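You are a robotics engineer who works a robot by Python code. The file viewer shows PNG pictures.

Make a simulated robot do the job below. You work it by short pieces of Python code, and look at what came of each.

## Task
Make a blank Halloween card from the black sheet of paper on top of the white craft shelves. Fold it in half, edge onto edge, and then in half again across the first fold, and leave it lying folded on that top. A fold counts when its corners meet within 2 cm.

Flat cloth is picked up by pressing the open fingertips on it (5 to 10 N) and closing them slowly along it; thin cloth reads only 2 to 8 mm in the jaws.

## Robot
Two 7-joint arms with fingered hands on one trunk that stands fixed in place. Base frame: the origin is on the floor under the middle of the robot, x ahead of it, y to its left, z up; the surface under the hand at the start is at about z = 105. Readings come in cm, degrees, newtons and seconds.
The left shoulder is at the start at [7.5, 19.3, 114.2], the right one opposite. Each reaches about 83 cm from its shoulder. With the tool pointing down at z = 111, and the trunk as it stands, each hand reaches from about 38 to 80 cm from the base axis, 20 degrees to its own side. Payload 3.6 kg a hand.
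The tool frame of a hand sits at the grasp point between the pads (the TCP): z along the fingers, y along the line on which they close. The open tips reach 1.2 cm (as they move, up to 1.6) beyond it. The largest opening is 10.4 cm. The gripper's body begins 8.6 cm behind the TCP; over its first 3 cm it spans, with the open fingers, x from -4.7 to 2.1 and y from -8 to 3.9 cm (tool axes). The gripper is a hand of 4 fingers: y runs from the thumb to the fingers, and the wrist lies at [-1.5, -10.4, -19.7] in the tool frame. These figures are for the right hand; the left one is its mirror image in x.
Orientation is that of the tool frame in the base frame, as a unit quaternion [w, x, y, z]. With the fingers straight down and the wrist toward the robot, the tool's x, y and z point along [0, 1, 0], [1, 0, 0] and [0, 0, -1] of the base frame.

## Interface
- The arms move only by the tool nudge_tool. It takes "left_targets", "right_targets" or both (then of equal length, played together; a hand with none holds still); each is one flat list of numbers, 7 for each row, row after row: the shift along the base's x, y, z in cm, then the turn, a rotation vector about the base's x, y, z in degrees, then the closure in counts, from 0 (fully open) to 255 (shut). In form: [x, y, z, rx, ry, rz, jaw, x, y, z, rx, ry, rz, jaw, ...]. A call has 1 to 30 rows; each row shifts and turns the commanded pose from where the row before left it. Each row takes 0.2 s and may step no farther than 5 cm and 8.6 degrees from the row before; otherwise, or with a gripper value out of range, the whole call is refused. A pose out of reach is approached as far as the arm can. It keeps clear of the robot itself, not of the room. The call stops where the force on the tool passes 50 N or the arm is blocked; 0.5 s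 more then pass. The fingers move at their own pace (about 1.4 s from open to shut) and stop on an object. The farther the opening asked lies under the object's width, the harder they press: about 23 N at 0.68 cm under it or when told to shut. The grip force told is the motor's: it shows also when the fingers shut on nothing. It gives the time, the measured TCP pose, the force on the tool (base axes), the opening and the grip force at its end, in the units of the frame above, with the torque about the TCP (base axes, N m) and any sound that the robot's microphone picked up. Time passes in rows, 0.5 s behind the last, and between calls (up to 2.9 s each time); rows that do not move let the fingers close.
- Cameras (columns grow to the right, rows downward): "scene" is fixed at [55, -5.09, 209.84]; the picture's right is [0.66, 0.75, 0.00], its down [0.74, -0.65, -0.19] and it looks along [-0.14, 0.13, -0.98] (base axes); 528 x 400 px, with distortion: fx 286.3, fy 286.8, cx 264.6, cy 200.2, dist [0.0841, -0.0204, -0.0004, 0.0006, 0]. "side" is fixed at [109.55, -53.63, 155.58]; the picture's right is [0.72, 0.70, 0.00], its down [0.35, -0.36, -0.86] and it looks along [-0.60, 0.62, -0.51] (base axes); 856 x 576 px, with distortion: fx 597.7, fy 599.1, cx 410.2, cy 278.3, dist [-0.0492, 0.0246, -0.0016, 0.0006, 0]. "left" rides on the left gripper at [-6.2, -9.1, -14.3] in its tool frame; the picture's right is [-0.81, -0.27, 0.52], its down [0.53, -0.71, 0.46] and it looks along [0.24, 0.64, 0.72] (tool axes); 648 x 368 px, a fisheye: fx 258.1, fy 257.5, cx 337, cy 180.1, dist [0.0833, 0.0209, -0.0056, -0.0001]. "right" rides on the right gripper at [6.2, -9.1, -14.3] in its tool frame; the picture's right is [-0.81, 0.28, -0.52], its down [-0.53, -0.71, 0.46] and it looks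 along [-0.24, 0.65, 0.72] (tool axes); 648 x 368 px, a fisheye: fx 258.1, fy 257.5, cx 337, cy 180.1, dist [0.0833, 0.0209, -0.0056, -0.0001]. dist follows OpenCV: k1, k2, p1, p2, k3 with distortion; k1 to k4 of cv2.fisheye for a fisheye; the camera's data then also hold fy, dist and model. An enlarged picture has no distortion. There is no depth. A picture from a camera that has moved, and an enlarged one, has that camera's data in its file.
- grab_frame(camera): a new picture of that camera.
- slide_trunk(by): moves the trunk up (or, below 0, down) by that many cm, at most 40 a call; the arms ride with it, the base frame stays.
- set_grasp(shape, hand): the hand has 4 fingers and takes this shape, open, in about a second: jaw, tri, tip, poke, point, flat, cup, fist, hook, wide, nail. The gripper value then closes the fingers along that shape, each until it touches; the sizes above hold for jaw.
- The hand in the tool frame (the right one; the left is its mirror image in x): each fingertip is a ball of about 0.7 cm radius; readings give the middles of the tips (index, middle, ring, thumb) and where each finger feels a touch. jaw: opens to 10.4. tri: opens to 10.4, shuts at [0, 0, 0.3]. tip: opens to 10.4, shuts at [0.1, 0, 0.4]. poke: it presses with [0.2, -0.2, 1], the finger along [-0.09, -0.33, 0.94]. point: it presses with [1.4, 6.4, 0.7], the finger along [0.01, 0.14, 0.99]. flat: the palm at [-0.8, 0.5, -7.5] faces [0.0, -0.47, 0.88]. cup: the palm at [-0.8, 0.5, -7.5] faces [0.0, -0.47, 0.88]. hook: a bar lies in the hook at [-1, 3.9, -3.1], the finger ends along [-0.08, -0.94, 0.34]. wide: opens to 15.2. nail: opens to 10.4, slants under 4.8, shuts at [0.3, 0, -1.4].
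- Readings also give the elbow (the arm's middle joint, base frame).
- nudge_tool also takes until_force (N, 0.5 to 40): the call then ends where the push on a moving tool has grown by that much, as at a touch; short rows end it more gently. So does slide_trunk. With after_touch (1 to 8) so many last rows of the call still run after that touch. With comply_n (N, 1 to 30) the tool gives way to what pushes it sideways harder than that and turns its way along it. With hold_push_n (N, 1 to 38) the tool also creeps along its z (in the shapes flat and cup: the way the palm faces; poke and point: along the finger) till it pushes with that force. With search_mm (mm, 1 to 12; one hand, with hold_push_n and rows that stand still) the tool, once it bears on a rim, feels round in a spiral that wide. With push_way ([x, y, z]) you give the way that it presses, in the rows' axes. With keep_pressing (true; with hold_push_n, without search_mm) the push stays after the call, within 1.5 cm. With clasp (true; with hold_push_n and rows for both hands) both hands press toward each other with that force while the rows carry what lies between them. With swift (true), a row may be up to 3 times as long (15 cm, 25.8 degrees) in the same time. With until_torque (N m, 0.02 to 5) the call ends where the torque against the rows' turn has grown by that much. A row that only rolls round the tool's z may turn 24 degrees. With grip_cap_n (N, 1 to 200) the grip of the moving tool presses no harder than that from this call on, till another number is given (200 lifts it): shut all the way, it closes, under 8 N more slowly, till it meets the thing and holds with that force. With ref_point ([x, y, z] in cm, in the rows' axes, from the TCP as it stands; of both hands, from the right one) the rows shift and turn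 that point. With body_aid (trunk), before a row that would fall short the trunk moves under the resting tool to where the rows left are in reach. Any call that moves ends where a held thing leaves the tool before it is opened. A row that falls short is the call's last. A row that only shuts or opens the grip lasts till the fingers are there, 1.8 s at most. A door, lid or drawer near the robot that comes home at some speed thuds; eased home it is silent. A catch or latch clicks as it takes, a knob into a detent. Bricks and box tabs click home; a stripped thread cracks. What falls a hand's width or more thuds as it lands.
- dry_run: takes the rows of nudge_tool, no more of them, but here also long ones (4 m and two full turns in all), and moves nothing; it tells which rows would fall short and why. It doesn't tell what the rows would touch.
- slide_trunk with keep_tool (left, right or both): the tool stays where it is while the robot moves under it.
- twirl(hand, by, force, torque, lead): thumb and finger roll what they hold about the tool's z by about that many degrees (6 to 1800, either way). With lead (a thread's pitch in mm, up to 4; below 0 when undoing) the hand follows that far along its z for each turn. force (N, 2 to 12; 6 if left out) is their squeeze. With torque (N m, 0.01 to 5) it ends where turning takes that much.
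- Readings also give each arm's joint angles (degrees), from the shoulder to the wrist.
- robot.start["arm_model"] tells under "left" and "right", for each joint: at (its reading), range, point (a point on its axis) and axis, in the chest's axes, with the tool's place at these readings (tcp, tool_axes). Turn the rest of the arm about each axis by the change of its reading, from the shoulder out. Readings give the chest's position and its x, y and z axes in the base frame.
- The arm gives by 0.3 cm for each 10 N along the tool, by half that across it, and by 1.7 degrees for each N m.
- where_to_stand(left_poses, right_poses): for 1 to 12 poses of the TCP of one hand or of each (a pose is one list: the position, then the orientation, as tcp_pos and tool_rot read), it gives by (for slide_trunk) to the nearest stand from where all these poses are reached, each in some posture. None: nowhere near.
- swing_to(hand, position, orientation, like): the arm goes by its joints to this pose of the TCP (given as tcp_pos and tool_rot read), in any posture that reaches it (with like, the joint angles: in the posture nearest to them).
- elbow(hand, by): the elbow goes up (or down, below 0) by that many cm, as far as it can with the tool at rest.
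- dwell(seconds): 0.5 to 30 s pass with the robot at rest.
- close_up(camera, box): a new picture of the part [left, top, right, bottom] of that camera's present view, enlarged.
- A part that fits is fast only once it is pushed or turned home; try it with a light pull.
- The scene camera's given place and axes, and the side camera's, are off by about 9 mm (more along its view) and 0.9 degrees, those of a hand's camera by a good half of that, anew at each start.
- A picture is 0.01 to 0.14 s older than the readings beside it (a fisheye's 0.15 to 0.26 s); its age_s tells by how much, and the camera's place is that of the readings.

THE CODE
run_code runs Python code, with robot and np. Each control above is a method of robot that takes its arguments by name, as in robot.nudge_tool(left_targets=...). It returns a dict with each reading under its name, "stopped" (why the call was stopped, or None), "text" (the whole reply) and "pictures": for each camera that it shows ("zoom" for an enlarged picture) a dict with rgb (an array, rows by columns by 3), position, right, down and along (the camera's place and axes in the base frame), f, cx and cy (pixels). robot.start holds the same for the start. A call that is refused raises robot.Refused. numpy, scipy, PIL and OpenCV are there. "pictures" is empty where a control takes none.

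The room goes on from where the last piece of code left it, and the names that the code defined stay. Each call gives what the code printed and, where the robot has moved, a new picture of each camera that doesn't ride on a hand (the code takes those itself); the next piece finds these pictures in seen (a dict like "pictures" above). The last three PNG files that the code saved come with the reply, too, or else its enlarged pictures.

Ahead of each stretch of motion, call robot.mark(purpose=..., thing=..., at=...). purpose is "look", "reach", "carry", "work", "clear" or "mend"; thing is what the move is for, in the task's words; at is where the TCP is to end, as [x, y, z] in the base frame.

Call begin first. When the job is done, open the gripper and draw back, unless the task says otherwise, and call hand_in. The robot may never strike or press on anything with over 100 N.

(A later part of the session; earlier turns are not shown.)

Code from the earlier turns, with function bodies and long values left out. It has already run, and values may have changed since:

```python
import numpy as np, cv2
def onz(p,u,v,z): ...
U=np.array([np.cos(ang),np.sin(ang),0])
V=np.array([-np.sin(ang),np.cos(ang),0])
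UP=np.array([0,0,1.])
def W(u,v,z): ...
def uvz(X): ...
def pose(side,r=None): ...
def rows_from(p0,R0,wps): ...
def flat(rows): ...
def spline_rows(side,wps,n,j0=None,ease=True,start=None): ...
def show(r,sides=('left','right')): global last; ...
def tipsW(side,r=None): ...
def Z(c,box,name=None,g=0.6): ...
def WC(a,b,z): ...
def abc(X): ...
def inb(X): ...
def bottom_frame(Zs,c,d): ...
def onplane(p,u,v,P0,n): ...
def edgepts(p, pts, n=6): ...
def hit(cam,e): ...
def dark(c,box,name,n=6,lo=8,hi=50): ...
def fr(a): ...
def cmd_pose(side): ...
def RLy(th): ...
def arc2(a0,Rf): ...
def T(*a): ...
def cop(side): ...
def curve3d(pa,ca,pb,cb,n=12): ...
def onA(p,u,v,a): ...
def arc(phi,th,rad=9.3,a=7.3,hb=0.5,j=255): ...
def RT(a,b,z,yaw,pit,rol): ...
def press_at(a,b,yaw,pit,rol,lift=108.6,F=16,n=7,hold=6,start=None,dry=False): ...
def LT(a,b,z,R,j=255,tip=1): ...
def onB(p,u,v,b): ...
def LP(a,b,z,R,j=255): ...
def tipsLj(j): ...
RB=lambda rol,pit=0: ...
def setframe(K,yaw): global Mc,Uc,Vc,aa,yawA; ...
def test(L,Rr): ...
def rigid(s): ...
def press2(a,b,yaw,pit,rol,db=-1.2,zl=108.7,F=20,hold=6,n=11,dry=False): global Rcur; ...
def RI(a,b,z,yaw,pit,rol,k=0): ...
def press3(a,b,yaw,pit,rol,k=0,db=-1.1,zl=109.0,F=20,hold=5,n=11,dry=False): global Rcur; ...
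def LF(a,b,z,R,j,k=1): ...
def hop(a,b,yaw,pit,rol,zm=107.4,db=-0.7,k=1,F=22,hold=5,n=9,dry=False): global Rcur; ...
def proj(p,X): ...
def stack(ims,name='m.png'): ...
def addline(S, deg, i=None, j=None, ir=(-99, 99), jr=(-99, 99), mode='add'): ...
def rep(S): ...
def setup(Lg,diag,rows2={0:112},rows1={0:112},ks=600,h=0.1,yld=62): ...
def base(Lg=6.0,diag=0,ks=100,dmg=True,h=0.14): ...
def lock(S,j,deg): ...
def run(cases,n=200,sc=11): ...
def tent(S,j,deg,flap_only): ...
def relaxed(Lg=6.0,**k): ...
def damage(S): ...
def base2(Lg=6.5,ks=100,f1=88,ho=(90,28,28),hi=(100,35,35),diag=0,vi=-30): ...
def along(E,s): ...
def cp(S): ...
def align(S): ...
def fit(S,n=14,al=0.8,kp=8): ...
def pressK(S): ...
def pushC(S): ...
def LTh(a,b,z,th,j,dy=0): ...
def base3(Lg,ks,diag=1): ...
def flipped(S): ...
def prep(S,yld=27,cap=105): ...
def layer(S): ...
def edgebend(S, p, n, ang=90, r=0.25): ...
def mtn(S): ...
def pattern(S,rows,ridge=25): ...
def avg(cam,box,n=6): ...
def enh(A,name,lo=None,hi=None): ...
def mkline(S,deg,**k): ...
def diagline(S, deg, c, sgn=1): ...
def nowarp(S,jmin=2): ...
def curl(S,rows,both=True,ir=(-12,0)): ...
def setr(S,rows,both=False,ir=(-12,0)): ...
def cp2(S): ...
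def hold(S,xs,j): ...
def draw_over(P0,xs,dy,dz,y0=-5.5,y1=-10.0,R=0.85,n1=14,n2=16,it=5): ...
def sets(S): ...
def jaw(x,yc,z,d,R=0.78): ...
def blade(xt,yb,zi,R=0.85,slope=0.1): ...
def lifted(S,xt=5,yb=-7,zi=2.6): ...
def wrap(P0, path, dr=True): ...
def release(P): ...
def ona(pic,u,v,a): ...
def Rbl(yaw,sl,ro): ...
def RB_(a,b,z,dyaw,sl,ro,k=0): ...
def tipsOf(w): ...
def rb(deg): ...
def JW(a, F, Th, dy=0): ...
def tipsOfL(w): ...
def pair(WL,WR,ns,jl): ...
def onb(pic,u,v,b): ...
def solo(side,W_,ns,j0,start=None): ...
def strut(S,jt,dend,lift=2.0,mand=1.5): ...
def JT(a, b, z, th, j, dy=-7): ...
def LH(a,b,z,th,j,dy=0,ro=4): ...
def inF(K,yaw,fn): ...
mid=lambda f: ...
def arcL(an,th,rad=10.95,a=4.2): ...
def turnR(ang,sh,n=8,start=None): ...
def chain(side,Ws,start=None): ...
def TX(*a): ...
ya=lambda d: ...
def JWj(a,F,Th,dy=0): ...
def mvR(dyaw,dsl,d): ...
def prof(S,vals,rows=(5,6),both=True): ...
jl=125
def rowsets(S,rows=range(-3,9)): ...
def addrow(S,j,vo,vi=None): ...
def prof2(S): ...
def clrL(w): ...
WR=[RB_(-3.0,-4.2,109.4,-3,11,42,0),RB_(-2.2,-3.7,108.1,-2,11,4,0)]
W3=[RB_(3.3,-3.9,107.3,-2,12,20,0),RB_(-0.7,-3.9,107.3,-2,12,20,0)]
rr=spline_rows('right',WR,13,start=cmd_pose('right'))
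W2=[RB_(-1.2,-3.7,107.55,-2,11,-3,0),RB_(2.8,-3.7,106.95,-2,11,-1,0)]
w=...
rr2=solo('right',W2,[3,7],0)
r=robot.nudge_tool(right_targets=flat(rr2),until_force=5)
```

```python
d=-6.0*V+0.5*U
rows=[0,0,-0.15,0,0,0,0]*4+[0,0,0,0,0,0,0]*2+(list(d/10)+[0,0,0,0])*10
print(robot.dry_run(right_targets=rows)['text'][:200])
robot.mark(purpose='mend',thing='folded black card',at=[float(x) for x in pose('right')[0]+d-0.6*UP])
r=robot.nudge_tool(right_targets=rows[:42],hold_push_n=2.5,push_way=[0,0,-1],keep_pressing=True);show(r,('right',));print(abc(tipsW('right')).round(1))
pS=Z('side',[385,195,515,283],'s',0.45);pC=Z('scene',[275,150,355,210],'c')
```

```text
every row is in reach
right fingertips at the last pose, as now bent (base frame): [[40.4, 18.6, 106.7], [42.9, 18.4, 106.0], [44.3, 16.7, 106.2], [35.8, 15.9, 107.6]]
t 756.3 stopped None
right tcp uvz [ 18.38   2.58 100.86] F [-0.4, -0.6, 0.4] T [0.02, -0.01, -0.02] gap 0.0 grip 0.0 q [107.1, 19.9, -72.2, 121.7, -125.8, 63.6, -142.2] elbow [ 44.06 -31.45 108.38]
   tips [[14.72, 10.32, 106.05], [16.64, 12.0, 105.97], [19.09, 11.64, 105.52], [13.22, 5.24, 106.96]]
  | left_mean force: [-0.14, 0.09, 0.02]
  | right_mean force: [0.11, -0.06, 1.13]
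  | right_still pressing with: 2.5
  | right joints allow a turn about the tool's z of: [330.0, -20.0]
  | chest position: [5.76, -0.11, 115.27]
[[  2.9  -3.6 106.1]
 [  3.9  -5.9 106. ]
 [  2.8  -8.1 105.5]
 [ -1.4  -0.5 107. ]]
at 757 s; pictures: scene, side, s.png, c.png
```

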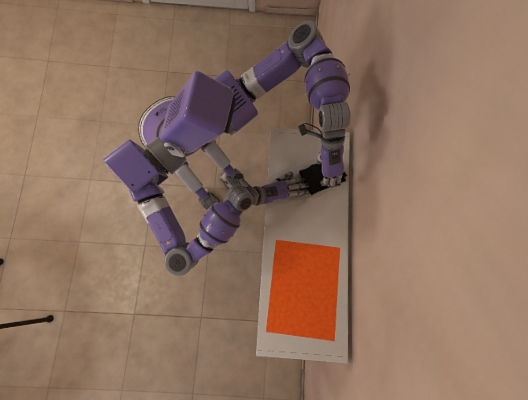

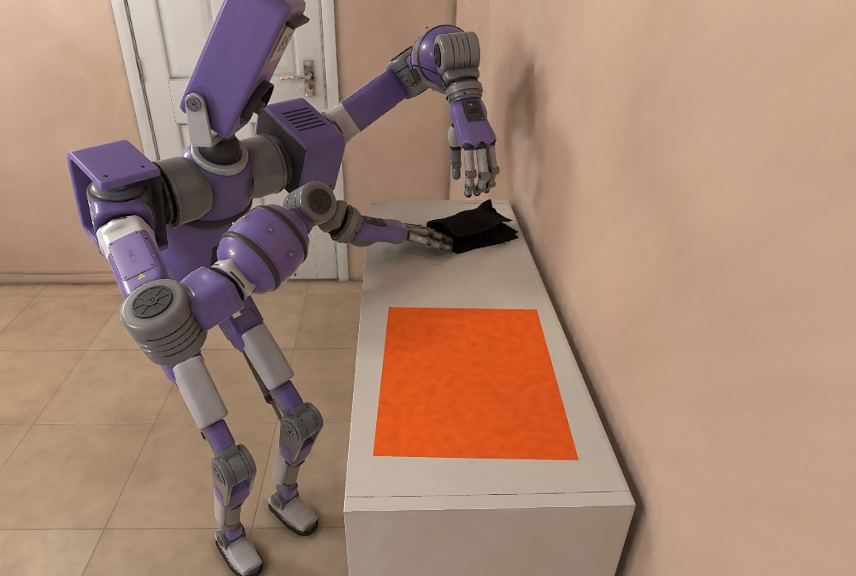

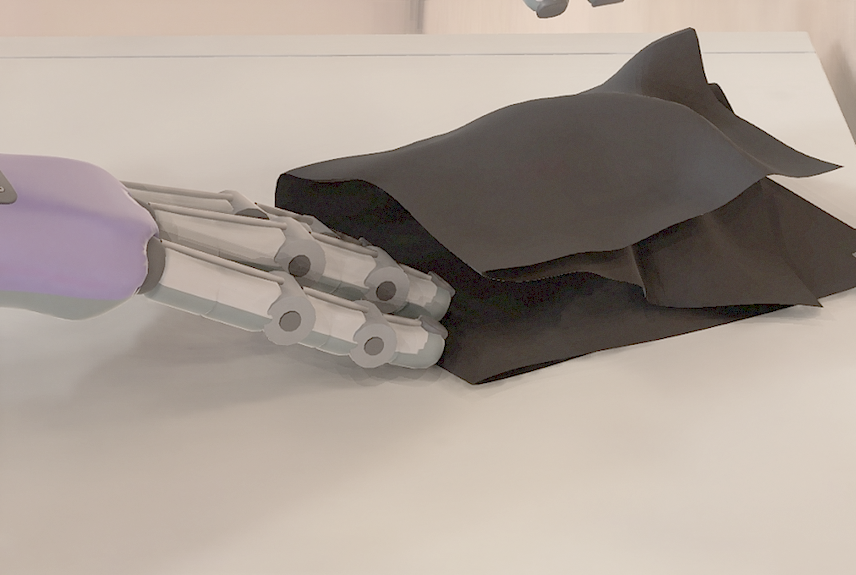

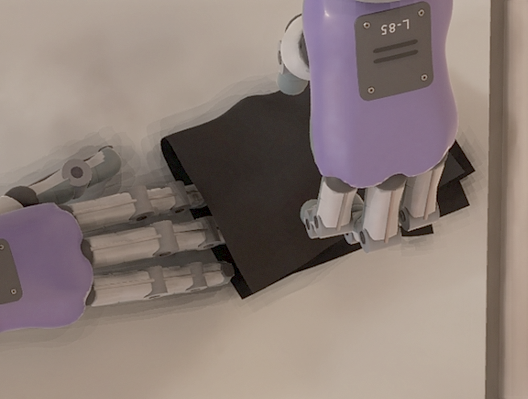

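```python
r=robot.nudge_tool(right_targets=(list(d/10)+[0,0,0,0])*10,hold_push_n=2.5,push_way=[0,0,-1],keep_pressing=True);show(r,('right',));print(abc(tipsW('right')).round(1))
pS=Z('side',[385,195,515,283],'s',0.45);pL=Z('left',[230,120,530,368],'l');pC=Z('scene',[275,150,355,210],'c')
```

```text
t 759.5 stopped None
right tcp uvz [ 18.94  -3.34 100.5 ] F [0.6, 1.2, 3.1] T [0.16, -0.11, -0.01] gap 0.0 grip 0.0 q [105.0, 28.5, -70.9, 134.4, -126.6, 65.6, -138.4] elbow [ 45.73 -35.83 107.63]
   tips [[15.27, 4.37, 105.73], [17.18, 6.18, 105.67], [19.57, 5.87, 105.69], [13.78, -0.71, 106.61]]
  | right_still pressing with: 2.5
  | right joints allow a turn about the tool's z of: [320.0, -20.0]
  | chest position: [5.74, -0.11, 115.27]
[[ -2.9  -2.2 105.7]
 [ -1.8  -4.6 105.7]
 [ -2.8  -6.8 105.7]
 [ -7.2   0.8 106.6]]
at 760 s; pictures: scene, side, s.png, l.png, c.png
```

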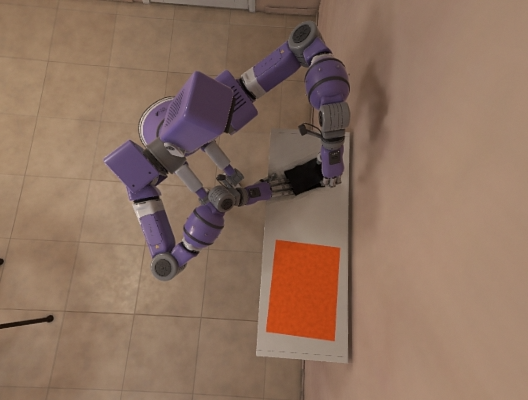

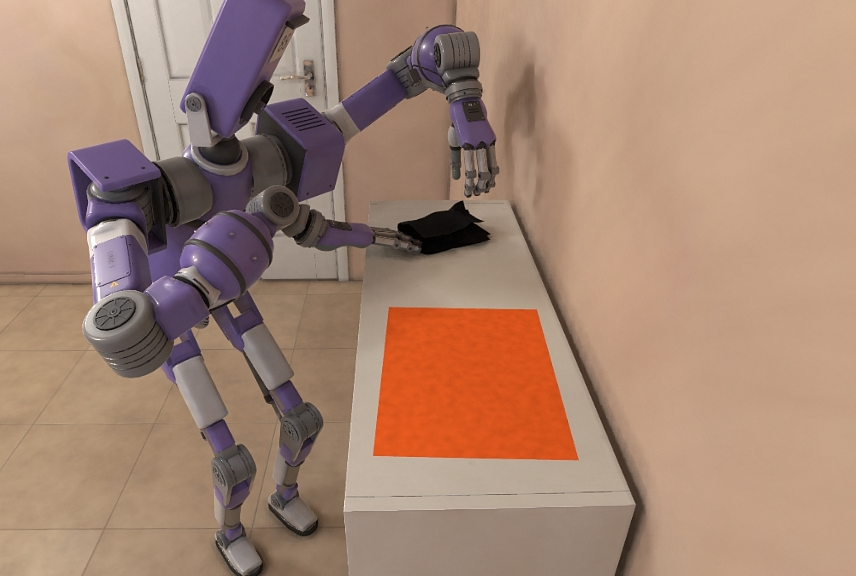

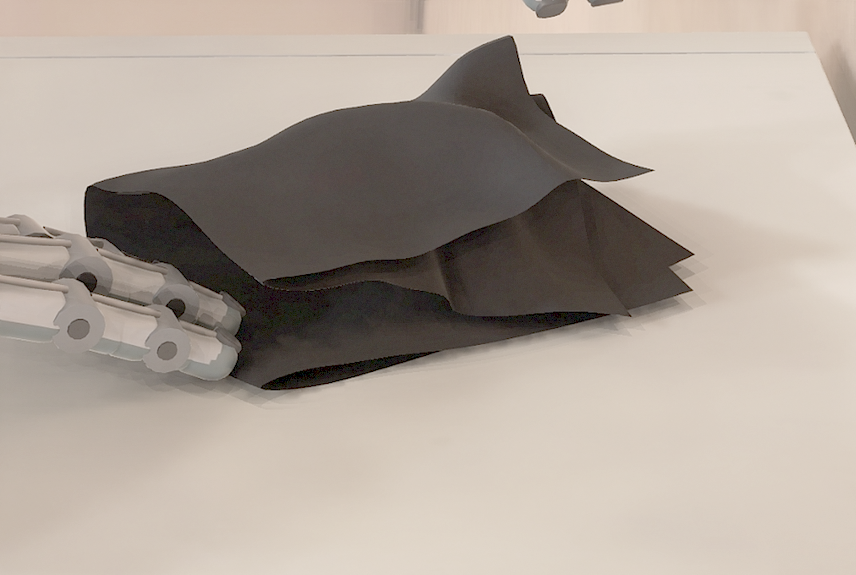

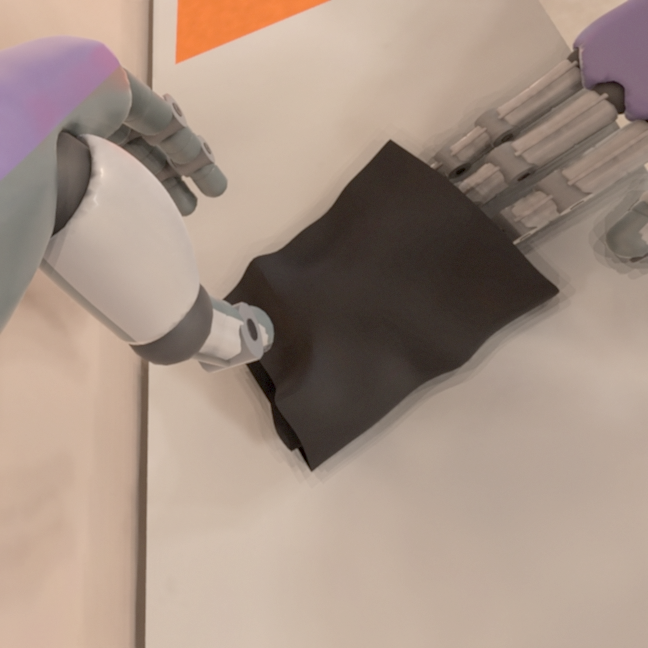

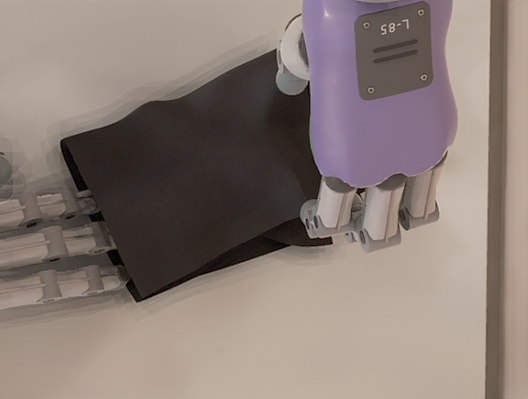

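```python
Kb=TX((pS,85,215),(pC,61,143))[0];Hf=onz(pL,312,470,105.8);M1x=TX((pS,261,387),(pC,137,301))[0];Dx=onz(pS,694,255,105.5)
yw=(ya(Hf-Kb)+ya(Dx-M1x))/2;print(ya(Hf-Kb),ya(Dx-M1x));setframe(Kb,yw);print(yw,uvz(Kb),uvz(Hf))
print('Hf',abc(Hf).round(1),'M1',abc(M1x).round(1),'D',abc(Dx).round(1),'A',abc(onz(pS,692,290,105.6)).round(1),'B',abc(onz(pS,631,315,105.6)).round(1),'M2',T((pS,260,282),(pL,390,140)))
print('far ridge',T((pS,512,36),(pL,274,403)),'inner ridge',T((pS,540,95),(pL,288,448)),'C',T((pS,654,170),(pL,222,297)))
print(abc(tipsW('right')).round(1),abc(tipsW('left')).round(1))
for dy,j in ((0,135),(-5,135)):
    w=LH(16.0,-1.4,1.3,96,j,dy,5);print(dy,j,tipsOfL(w),clrL(w),robot.dry_run(left_targets=flat(chain('left',[w])))['text'][:40].replace('\n',' '))
WL=[JWj(10.5,(-11.8,5),(-0.8,5.5)),JWj(10.5,(-6.5,2.5),(-3,2.8))]
print(robot.dry_run(left_targets=flat(chain('left',WL)))['text'][:200],clrL(WL[0]))
```

```text
73.17704622343761 76.12632803847335
74.65168713095548 [ 12.24   2.5  106.73] [  5.9   15.56 105.8 ]
Hf [ 14.5  -0.4 105.8] M1 [ -0.   -9.6 105.5] D [ 15.1  -9.2 105.5] A [ 13.6 -11.2 105.6] B [ 11.1 -11.6 105.6] M2 ([-0.4, -9.9, 108.9], [0.1, 0.1])
far ridge ([12.7, -3.0, 110.6], [0.05, 0.05]) inner ridge ([14.6, -1.7, 107.7], [0.29, 0.29]) C ([12.9, -9.6, 108.8], [0.18, 0.18])
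[[  0.3  -3.6 105.7]
 [  1.   -6.1 105.7]
 [ -0.4  -8.1 105.7]
 [ -3.6   0.1 106.6]] [[  8.3 -10.8 116. ]
 [  9.9 -11.1 115.9]
 [ 11.6 -11.5 116.3]
 [ 10.3  -4.3 116.5]]
0 135 [[16.0, -1.4, 106.3], [17.7, -1.4, 106.1], [19.4, -1.5, 106.3], [16.7, 4.9, 107.0]] {'wrist': 15.6, 'body1': 23.5, 'body2': 23.9, 'pip': 23.1, 'body3': 18.5} every row is in reach left fingertips at
-5 135 [[16.0, -1.4, 106.3], [17.7, -1.5, 106.1], [19.4, -1.8, 106.3], [17.2, 4.9, 107.0]] {'wrist': 16.6, 'body1': 23.6, 'body2': 23.9, 'pip': 23.0, 'body3': 19.5} every row is in reach left fingertips at
every row is in reach
left fingertips at the last pose, as now bent (base frame): [[47.5, 27.2, 107.2], [47.9, 28.9, 107.2], [48.4, 30.5, 107.5], [41.1, 29.6, 107.9]] {'wrist': 12.2, 'body1': 21.4, 'body2': 21.5, 'pip': 22.6, 'body3': 16.0}
at 760 s; pictures: scene, side
```

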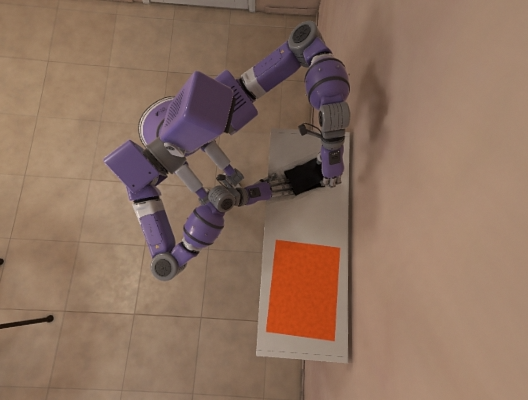

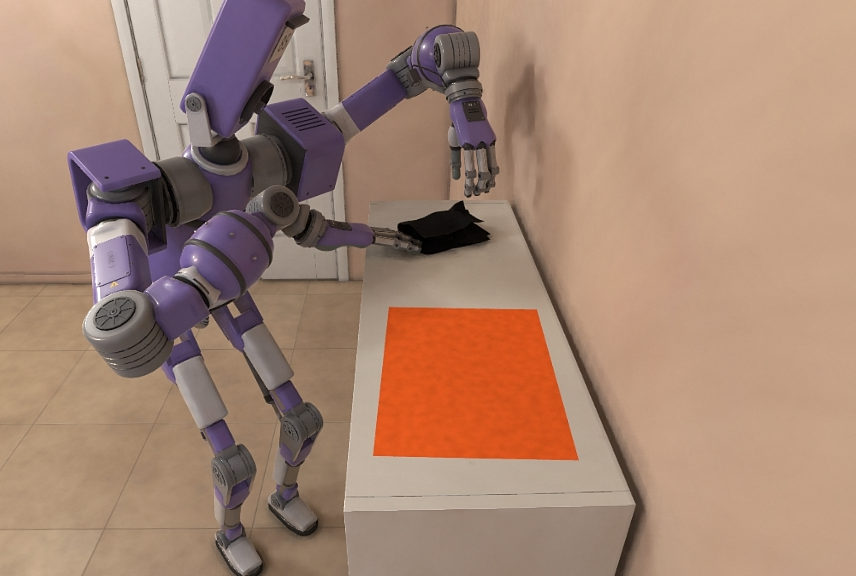

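```python
jn=190
wl=LH(15.8,-1.7,1.2,95,jn,45,5);print(tipsOfL(wl),clrL(wl))
wh=LH(16.6,-1.2,6.5,95,jn-15,40,5);wm=LH(13,-5,11,96,150,15,2)
rl=spline_rows('left',[wm,wh,LH(16.3,-1.4,2.2,95,jn,45,5),wl],20,j0=jl,start=cmd_pose('left'))
print(robot.dry_run(left_targets=flat(rl))['text'][:300])
WR=[RB_(0.4,-3.7,107.6,-7,11,0,0),RB_(2.6,-4.1,108.0,-3,11,8,0),RB_(4.8,-4.7,108.7,-1,10,30,0)];WR2=[RB_(8.2,-5.2,109.8,0,9,55,0)]
for w in WR+WR2: print(tipsOf(w))
print(robot.dry_run(right_targets=flat(chain('right',WR+WR2)))['text'][:300])
```

```text
[[15.8, -1.7, 106.2], [17.0, -0.5, 106.0], [18.3, 0.6, 106.3], [13.4, 1.6, 106.9]] {'wrist': 9.5, 'body1': 22.1, 'body2': 22.6, 'pip': 22.0, 'body3': 11.4}
every row is in reach
left fingertips at the last pose, as now bent (base frame): [[43.8, 34.7, 105.9], [42.9, 36.1, 105.8], [42.1, 37.7, 106.0], [37.6, 31.9, 107.0]]
[[0.4, -3.7, 107.6], [1.3, -6.1, 107.5], [-0.0, -8.0, 107.5], [-3.8, 0.5, 108.4]]
[[2.6, -4.1, 108.0], [3.6, -6.4, 107.6], [2.4, -8.4, 107.3], [-1.8, -0.2, 109.3]]
[[4.8, -4.7, 108.7], [5.7, -6.7, 107.5], [4.5, -8.4, 106.5], [0.5, -1.4, 111.3]]
[[8.2, -5.2, 109.8], [9.1, -6.6, 107.8], [7.8, -7.6, 106.2], [4.0, -3.0, 113.5]]
every row is in reach
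right fingertips at the last pose, as now bent (base frame): [[44.2, 25.9, 110.1], [45.9, 26.3, 108.1], [46.6, 24.8, 106.4], [41.6, 22.3, 113.2]]
at 760 s; pictures: scene, side
```

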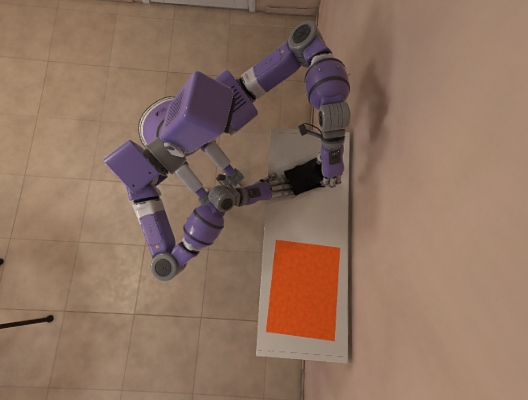

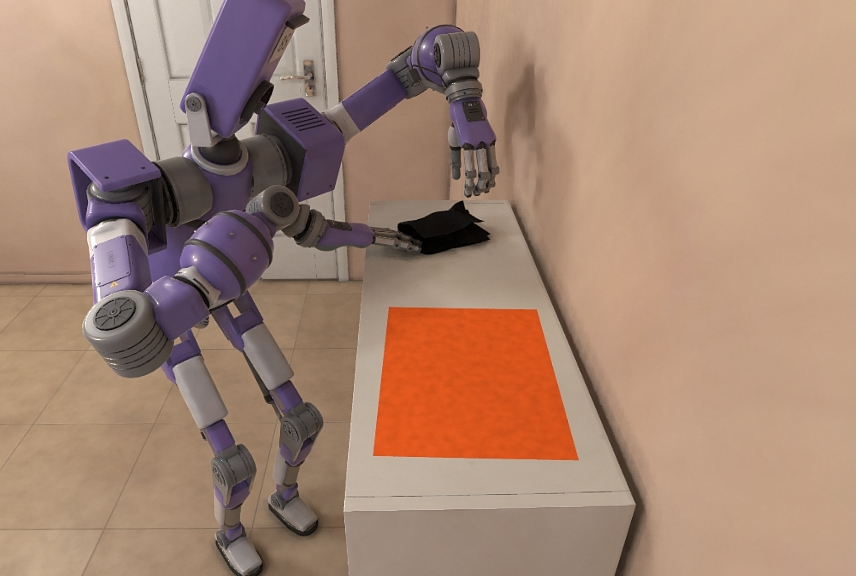

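```python
wl=LH(15.85,-2.2,1.2,95,jn,45,5)
rl=spline_rows('left',[wm,LH(16.6,-1.6,6.5,95,jn-10,42,5),LH(16.4,-1.8,2.2,95,jn,45,5),wl],20,j0=jl,start=cmd_pose('left'));jl=jn
robot.mark(purpose='mend',thing='folded black card',at=[float(x) for x in wl[0]])
r=robot.nudge_tool(left_targets=flat(rl));show(r,('left',));print(abc(tipsW('left')).round(1))
pS=Z('side',[375,185,505,273],'s',0.45);pL=Z('left',[230,60,530,330],'l');pC=Z('scene',[270,140,350,200],'c')
```

```text
t 764.3 stopped None
left tcp uvz [  5.68  15.8  106.82] F [-0.4, -0.3, 0.2] T [0.03, -0.02, -0.02] gap 2.59 grip 0.1 q [21.8, 101.0, 31.0, 127.3, 86.6, -88.7, 71.9] elbow [-27.43   7.52 121.08]
   tips [[6.84, 17.43, 106.17], [5.26, 17.97, 106.1], [3.67, 18.58, 106.33], [5.09, 13.95, 106.81]]
  | right_still pressing with: 2.5
  | left joints allow a turn about the tool's z of: [210.0, -130.0]
  | chest position: [5.74, -0.12, 115.27]
[[ 15.7  -2.1 106.2]
 [ 16.9  -0.9 106.1]
 [ 18.2   0.2 106.3]
 [ 13.5   1.1 106.8]]
at 764 s; pictures: scene, side, s.png, l.png, c.png
```

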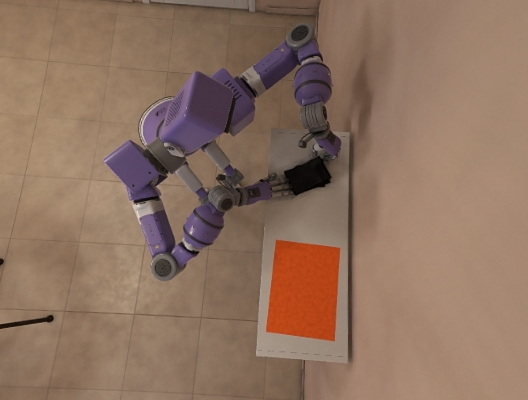

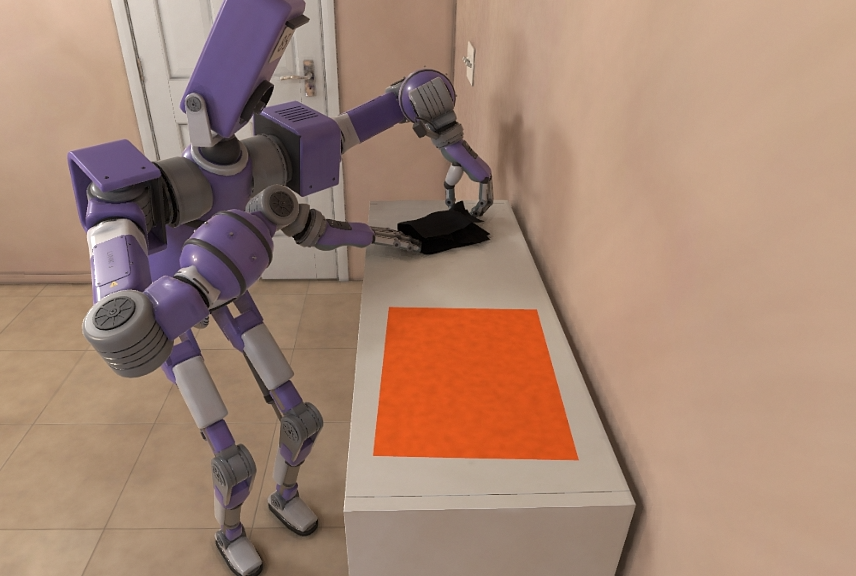

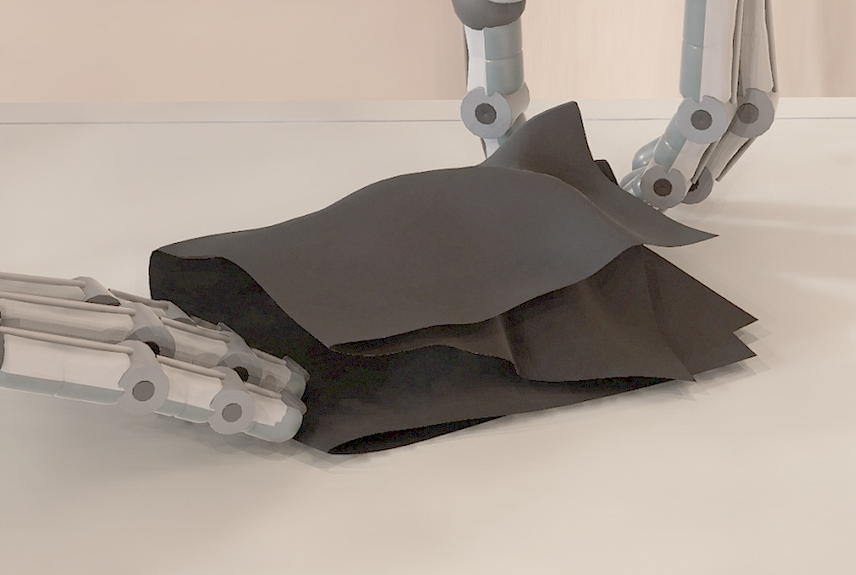

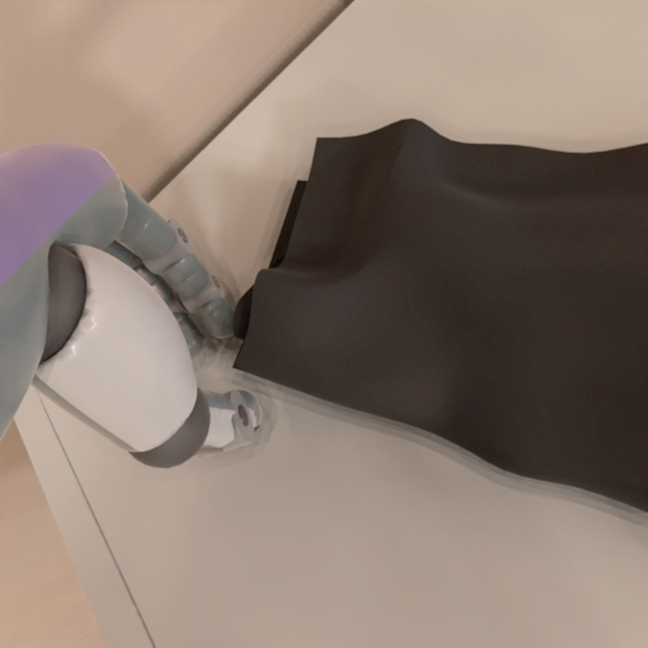

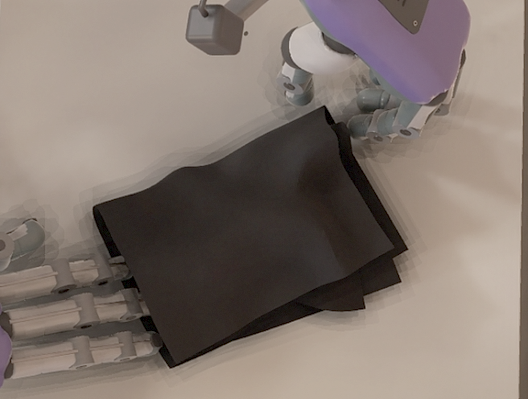

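```python
rr=solo('right',WR,[4,5,6],0,start=pose('right'))
print(robot.dry_run(right_targets=flat(rr))['text'][:100])
robot.mark(purpose='mend',thing='folded black card',at=[float(x) for x in WR[-1][0]])
r=robot.nudge_tool(right_targets=flat(rr),until_force=7);show(r);print(abc(tipsW('right')).round(1))
pS=Z('side',[375,185,505,273],'s',0.45);pL=Z('left',[230,60,570,368],'l');pC=Z('scene',[270,140,350,200],'c')
```

```text
every row is in reach
right fingertips at the last pose, as now bent (base frame): [[42.7, 22.8, 108
t 767.9 stopped None
left tcp uvz [  5.68  15.81 106.85] F [-0.4, -0.2, 0.7] T [0.0, 0.0, -0.01] gap 2.5 grip 0.1 q [21.9, 101.0, 31.0, 127.3, 86.7, -88.7, 71.9] elbow [-27.43   7.52 121.08]
   tips [[6.84, 17.44, 106.2], [5.26, 17.98, 106.12], [3.67, 18.59, 106.35], [5.02, 13.8, 106.85]]
right tcp uvz [ 15.88   0.6  103.96] F [0.2, -0.3, 0.3] T [0.01, -0.01, 0.01] gap 0.0 grip 0.0 q [101.7, 22.4, -63.9, 114.1, -96.3, 55.3, -147.1] elbow [ 44.29 -33.09 106.12]
   tips [[14.21, 9.09, 108.99], [15.59, 10.75, 107.63], [17.79, 10.66, 106.66], [13.9, 4.25, 111.29]]
  | right joints allow a turn about the tool's z of: [360.0, -10.0]
  | chest position: [5.75, -0.12, 115.27]
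[[  5.   -4.8 109. ]
 [  5.8  -6.8 107.6]
 [  4.7  -8.7 106.7]
 [  0.8  -2.3 111.3]]
at 768 s; pictures: scene, side, s.png, l.png, c.png
```

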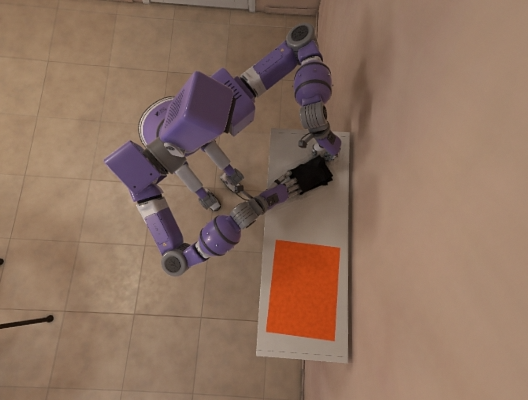

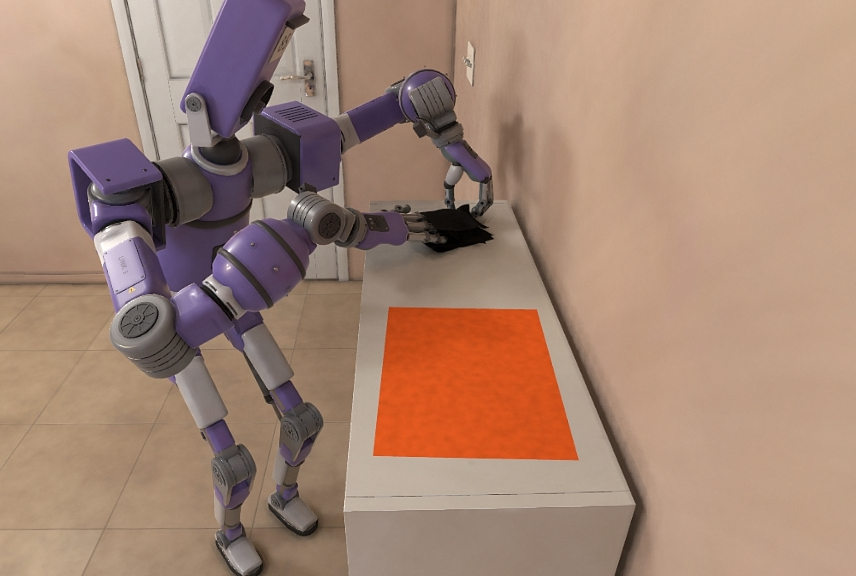

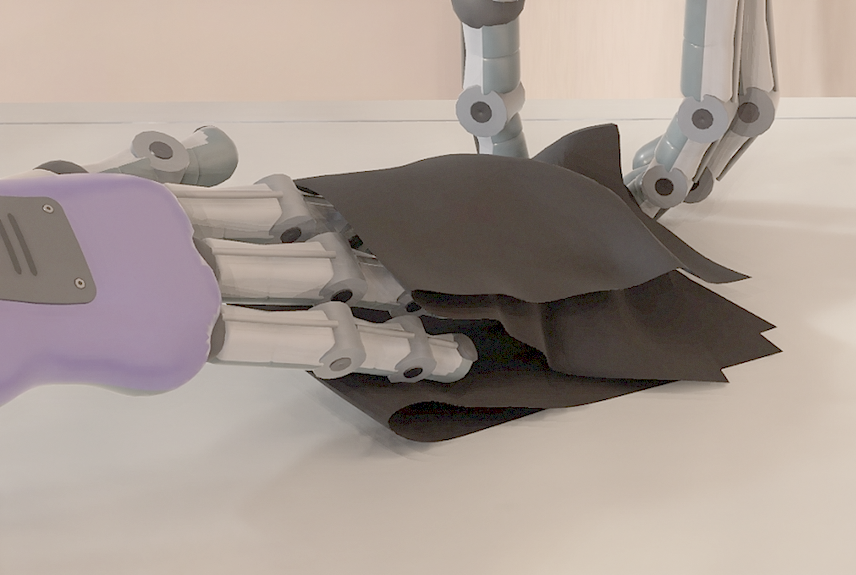

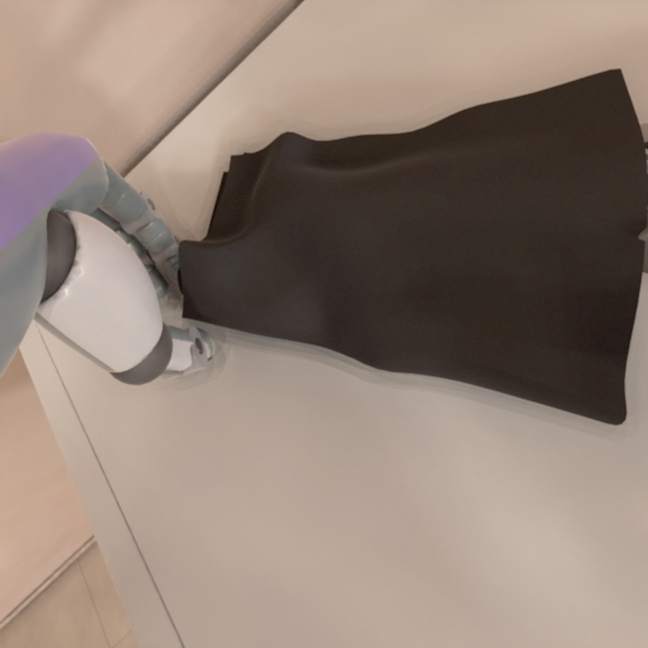

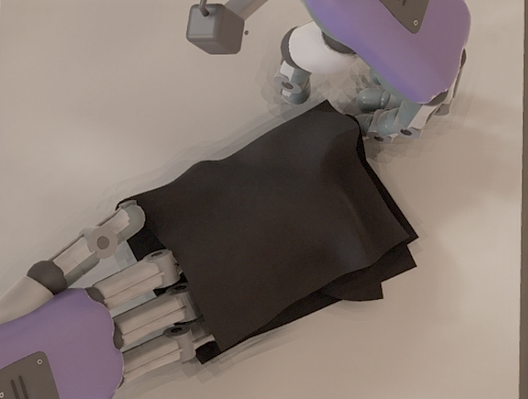

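```python
WR=[RB_(4.8,-4.9,110.0,0,5,48,0),RB_(6.6,-5.0,110.3,0,4,62,0)]
for w in WR: print(tipsOf(w),[round(float((w[0]+w[1]@np.array(c))[2]),1) for c in ([-4.7,3.9,-8.6],[-4.7,0.5,-7.5],[-4.7,-3,-10],[-1.5,-10.4,-19.7])])
rr=solo('right',WR,[5,6],0)
print(robot.dry_run(right_targets=flat(rr))['text'][:200])
robot.mark(purpose='mend',thing='folded black card',at=[float(x) for x in WR[-1][0]])
r=robot.nudge_tool(right_targets=flat(rr),until_force=6);show(r);print(abc(tipsW('right')).round(1))
pS=Z('side',[375,185,505,273],'s',0.45);pL=Z('left',[230,60,570,368],'l');pC=Z('scene',[270,140,350,200],'c')
```

```text
[[4.8, -4.9, 110.0], [5.8, -6.5, 108.3], [4.7, -7.7, 106.7], [0.3, -2.4, 113.1]] [108.4, 106.9, 107.7, 114.4]
[[6.6, -5.0, 110.3], [7.6, -6.2, 108.3], [6.5, -7.0, 106.5], [2.1, -3.2, 113.8]] [107.1, 106.1, 106.7, 112.6]
every row is in reach
right fingertips at the last pose, as now bent (base frame): [[43.7, 24.3, 110.5], [45.0, 25.0, 108.5], [45.7, 23.7, 106.5], [41.3, 20.4, 113.4]]
t 770.6 stopped None
left tcp uvz [  5.68  15.81 106.84] F [0.3, -0.1, -0.6] T [-0.01, -0.02, -0.01] gap 2.5 grip 0.0 q [21.9, 101.0, 31.0, 127.3, 86.7, -88.7, 71.9] elbow [-27.43   7.52 121.08]
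   tips [[6.84, 17.44, 106.19], [5.26, 17.98, 106.11], [3.67, 18.59, 106.34], [5.02, 13.8, 106.84]]
right tcp uvz [ 12.66   1.75 106.74] F [-0.8, 0.2, 0.7] T [-0.02, 0.02, 0.0] gap 0.0 grip 0.1 q [90.7, 19.1, -58.7, 109.2, -84.2, 46.3, -139.9] elbow [ 42.14 -33.06 100.77]
   tips [[13.89, 10.94, 110.53], [14.38, 12.28, 108.41], [15.76, 11.87, 106.48], [14.77, 6.48, 113.39]]
  | right joints allow a turn about the tool's z of: [170.0, -20.0]
  | chest position: [5.75, -0.12, 115.27]
[[  6.7  -5.3 110.5]
 [  7.7  -6.4 108.4]
 [  6.7  -7.4 106.5]
 [  2.4  -4.1 113.4]]
at 771 s; pictures: scene, side, s.png, l.png, c.png
```

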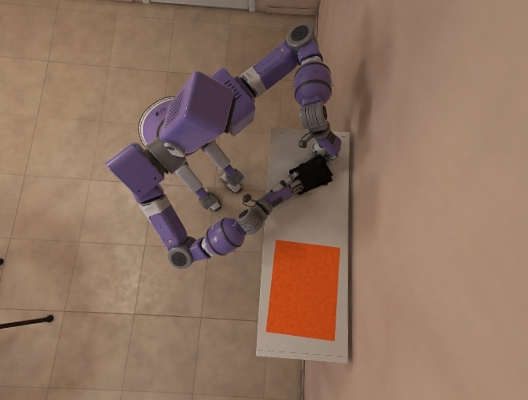

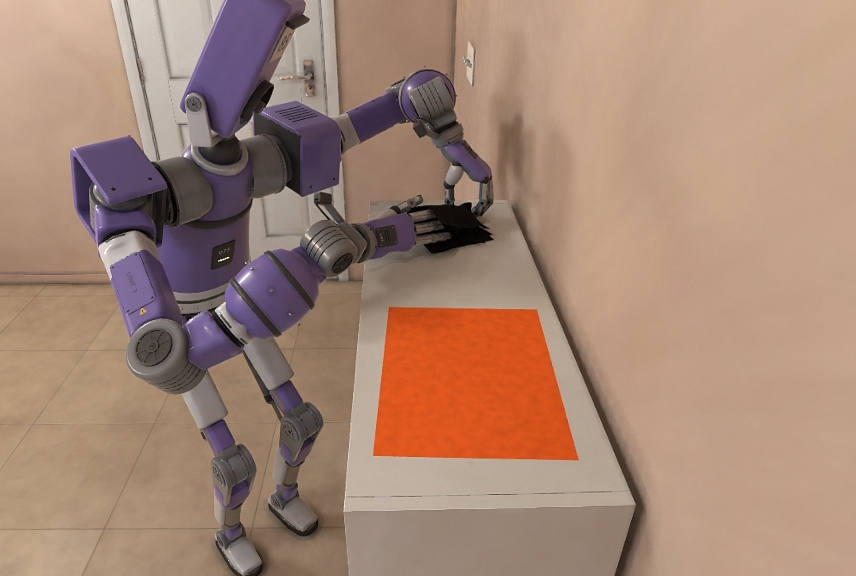

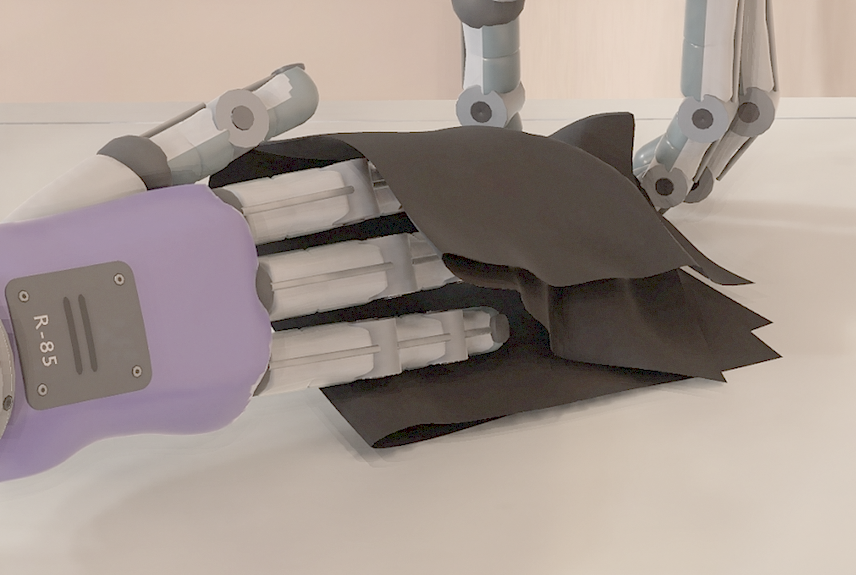

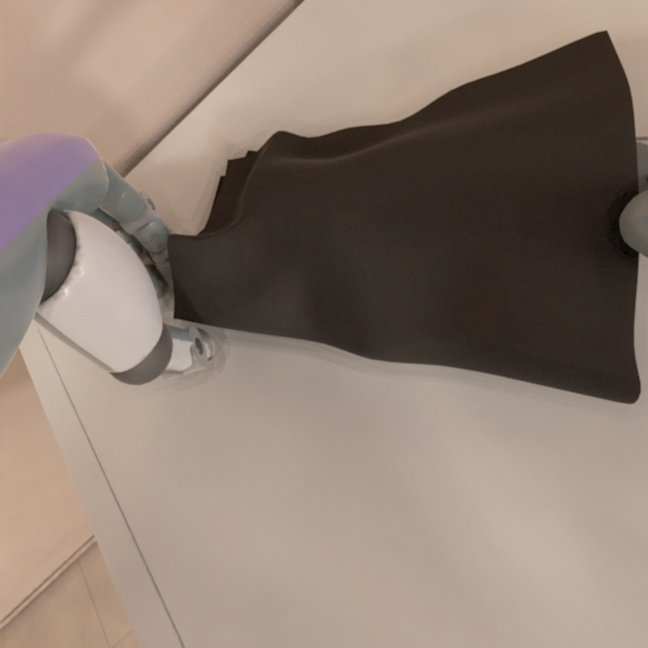

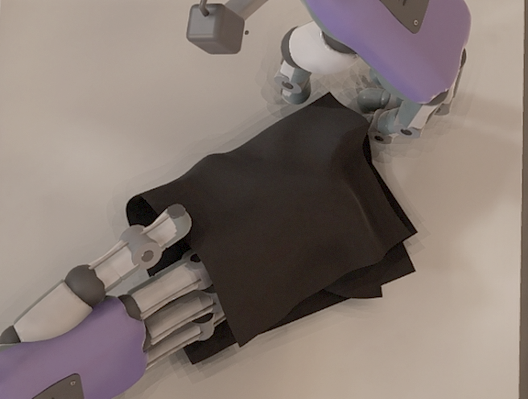

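```python
pR=Z('right',[240,20,480,210],'r')
print('K',T((pL,637,402),(pC,126,207)),'Hf',T((pL,174,319),(pC,329,93)),'mid',T((pL,375,359),(pC,212,154)),'M1',T((pS,370,445),(pC,193,365)),'M2',T((pS,442,255),(pC,240,347),(pL,606,31)))
wsp=LH(15.9,-2.0,1.25,95,22,74,5);print(tipsOfL(wsp),clrL(wsp))
wmid=LH(16.0,-2.0,1.4,95,110,54,5);print(tipsOfL(wmid))
rl=spline_rows('left',[wmid,wsp],9,j0=jl,start=cmd_pose('left'))
print(robot.dry_run(left_targets=flat(rl))['text'][:400])
```

```text
K ([0.9, -1.3, 110.1], [0.19, 0.19]) Hf ([15.2, 0.5, 105.7], [0.07, 0.07]) mid ([6.3, -0.5, 109.9], [0.38, 0.38]) M1 ([1.1, -10.1, 105.6], [0.06, 0.06]) M2 ([2.5, -11.1, 111.4], [0.09, 0.21, 0.28])
[[15.9, -2.0, 106.2], [16.3, -0.4, 106.1], [17.0, 1.2, 106.4], [5.7, 1.6, 108.2]] {'wrist': 5.0, 'body1': 16.4, 'body2': 16.9, 'pip': 20.2, 'body3': 5.4}
[[16.0, -2.0, 106.4], [17.0, -0.6, 106.2], [18.1, 0.7, 106.5], [10.5, 2.8, 107.6]]
every row is in reach
left fingertips at the last pose, as now bent (base frame): [[41.2, 31.1, 106.7], [39.7, 32.0, 106.7], [38.4, 33.0, 107.0], [38.6, 28.0, 107.5]]
at 771 s; pictures: scene, side, r.png
```

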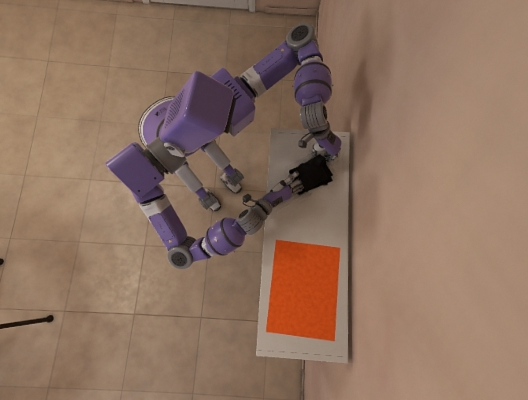

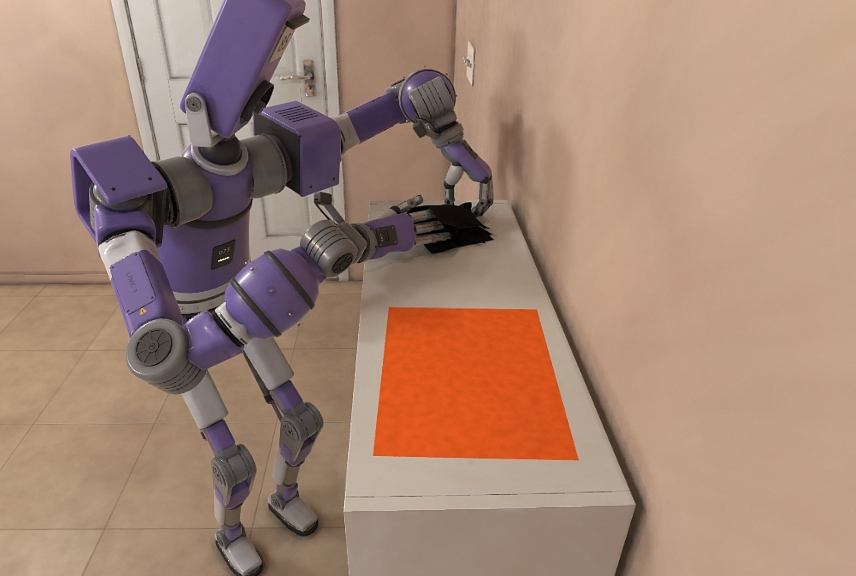

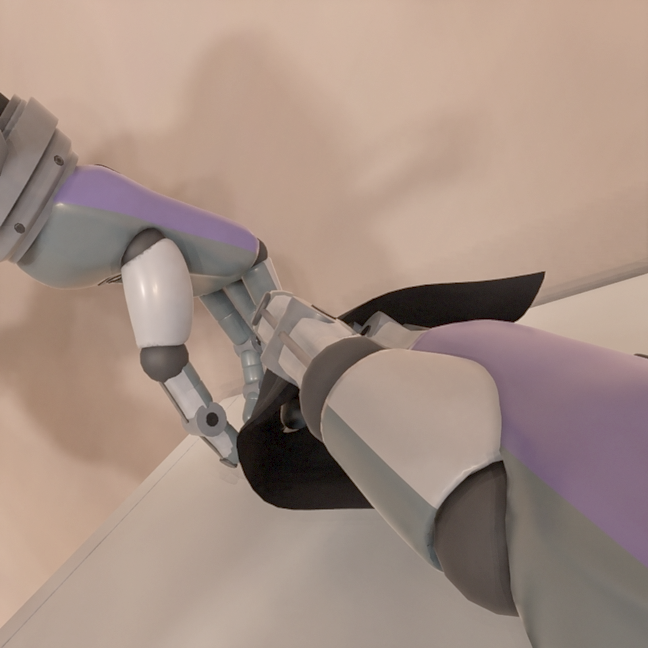

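```python
wsp=LH(16.1,-2.0,1.2,92,22,77,5);wmid=LH(16.1,-2.0,1.35,94,110,56,5);print(tipsOfL(wmid),tipsOfL(wsp))
rl=spline_rows('left',[wmid,wsp],10,j0=jl,start=cmd_pose('left'));jl=22
print(robot.dry_run(left_targets=flat(rl))['text'][:60])
robot.mark(purpose='mend',thing='folded black card',at=[float(x) for x in wsp[0]])
r=robot.nudge_tool(left_targets=flat(rl),until_force=6);show(r,('left',));print(abc(tipsW('left')).round(1))
pS=Z('side',[375,175,505,263],'s',0.45);pL=Z('left',[230,60,570,368],'l');pR=Z('right',[200,20,480,230],'r')
```

```text
[[16.1, -2.0, 106.4], [17.0, -0.6, 106.2], [18.1, 0.8, 106.5], [10.4, 2.6, 107.5]] [[16.1, -2.0, 106.2], [16.5, -0.3, 106.1], [17.0, 1.3, 106.4], [5.6, 1.1, 107.6]]
every row is in reach
left fingertips at the last pose, as n
t 773.2 stopped None
left tcp uvz [  7.3   12.3  107.18] F [1.7, -0.2, 0.0] T [0.03, -0.02, 0.01] gap 9.49 grip 0.1 q [14.5, 122.5, 33.9, 130.2, 95.7, -92.2, 114.9] elbow [-21.57   6.11 130.9 ]
   tips [[6.55, 17.72, 106.1], [4.94, 17.16, 106.03], [3.29, 16.9, 106.45], [8.7, 6.79, 107.6]]
  | left joints allow a turn about the tool's z of: [260.0, -80.0]
  | chest position: [5.76, -0.12, 115.27]
[[ 16.1  -1.9 106.1]
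 [ 16.4  -0.3 106. ]
 [ 16.9   1.3 106.4]
 [  5.4   1.2 107.6]]
at 773 s; pictures: scene, side, s.png, l.png, r.png
```

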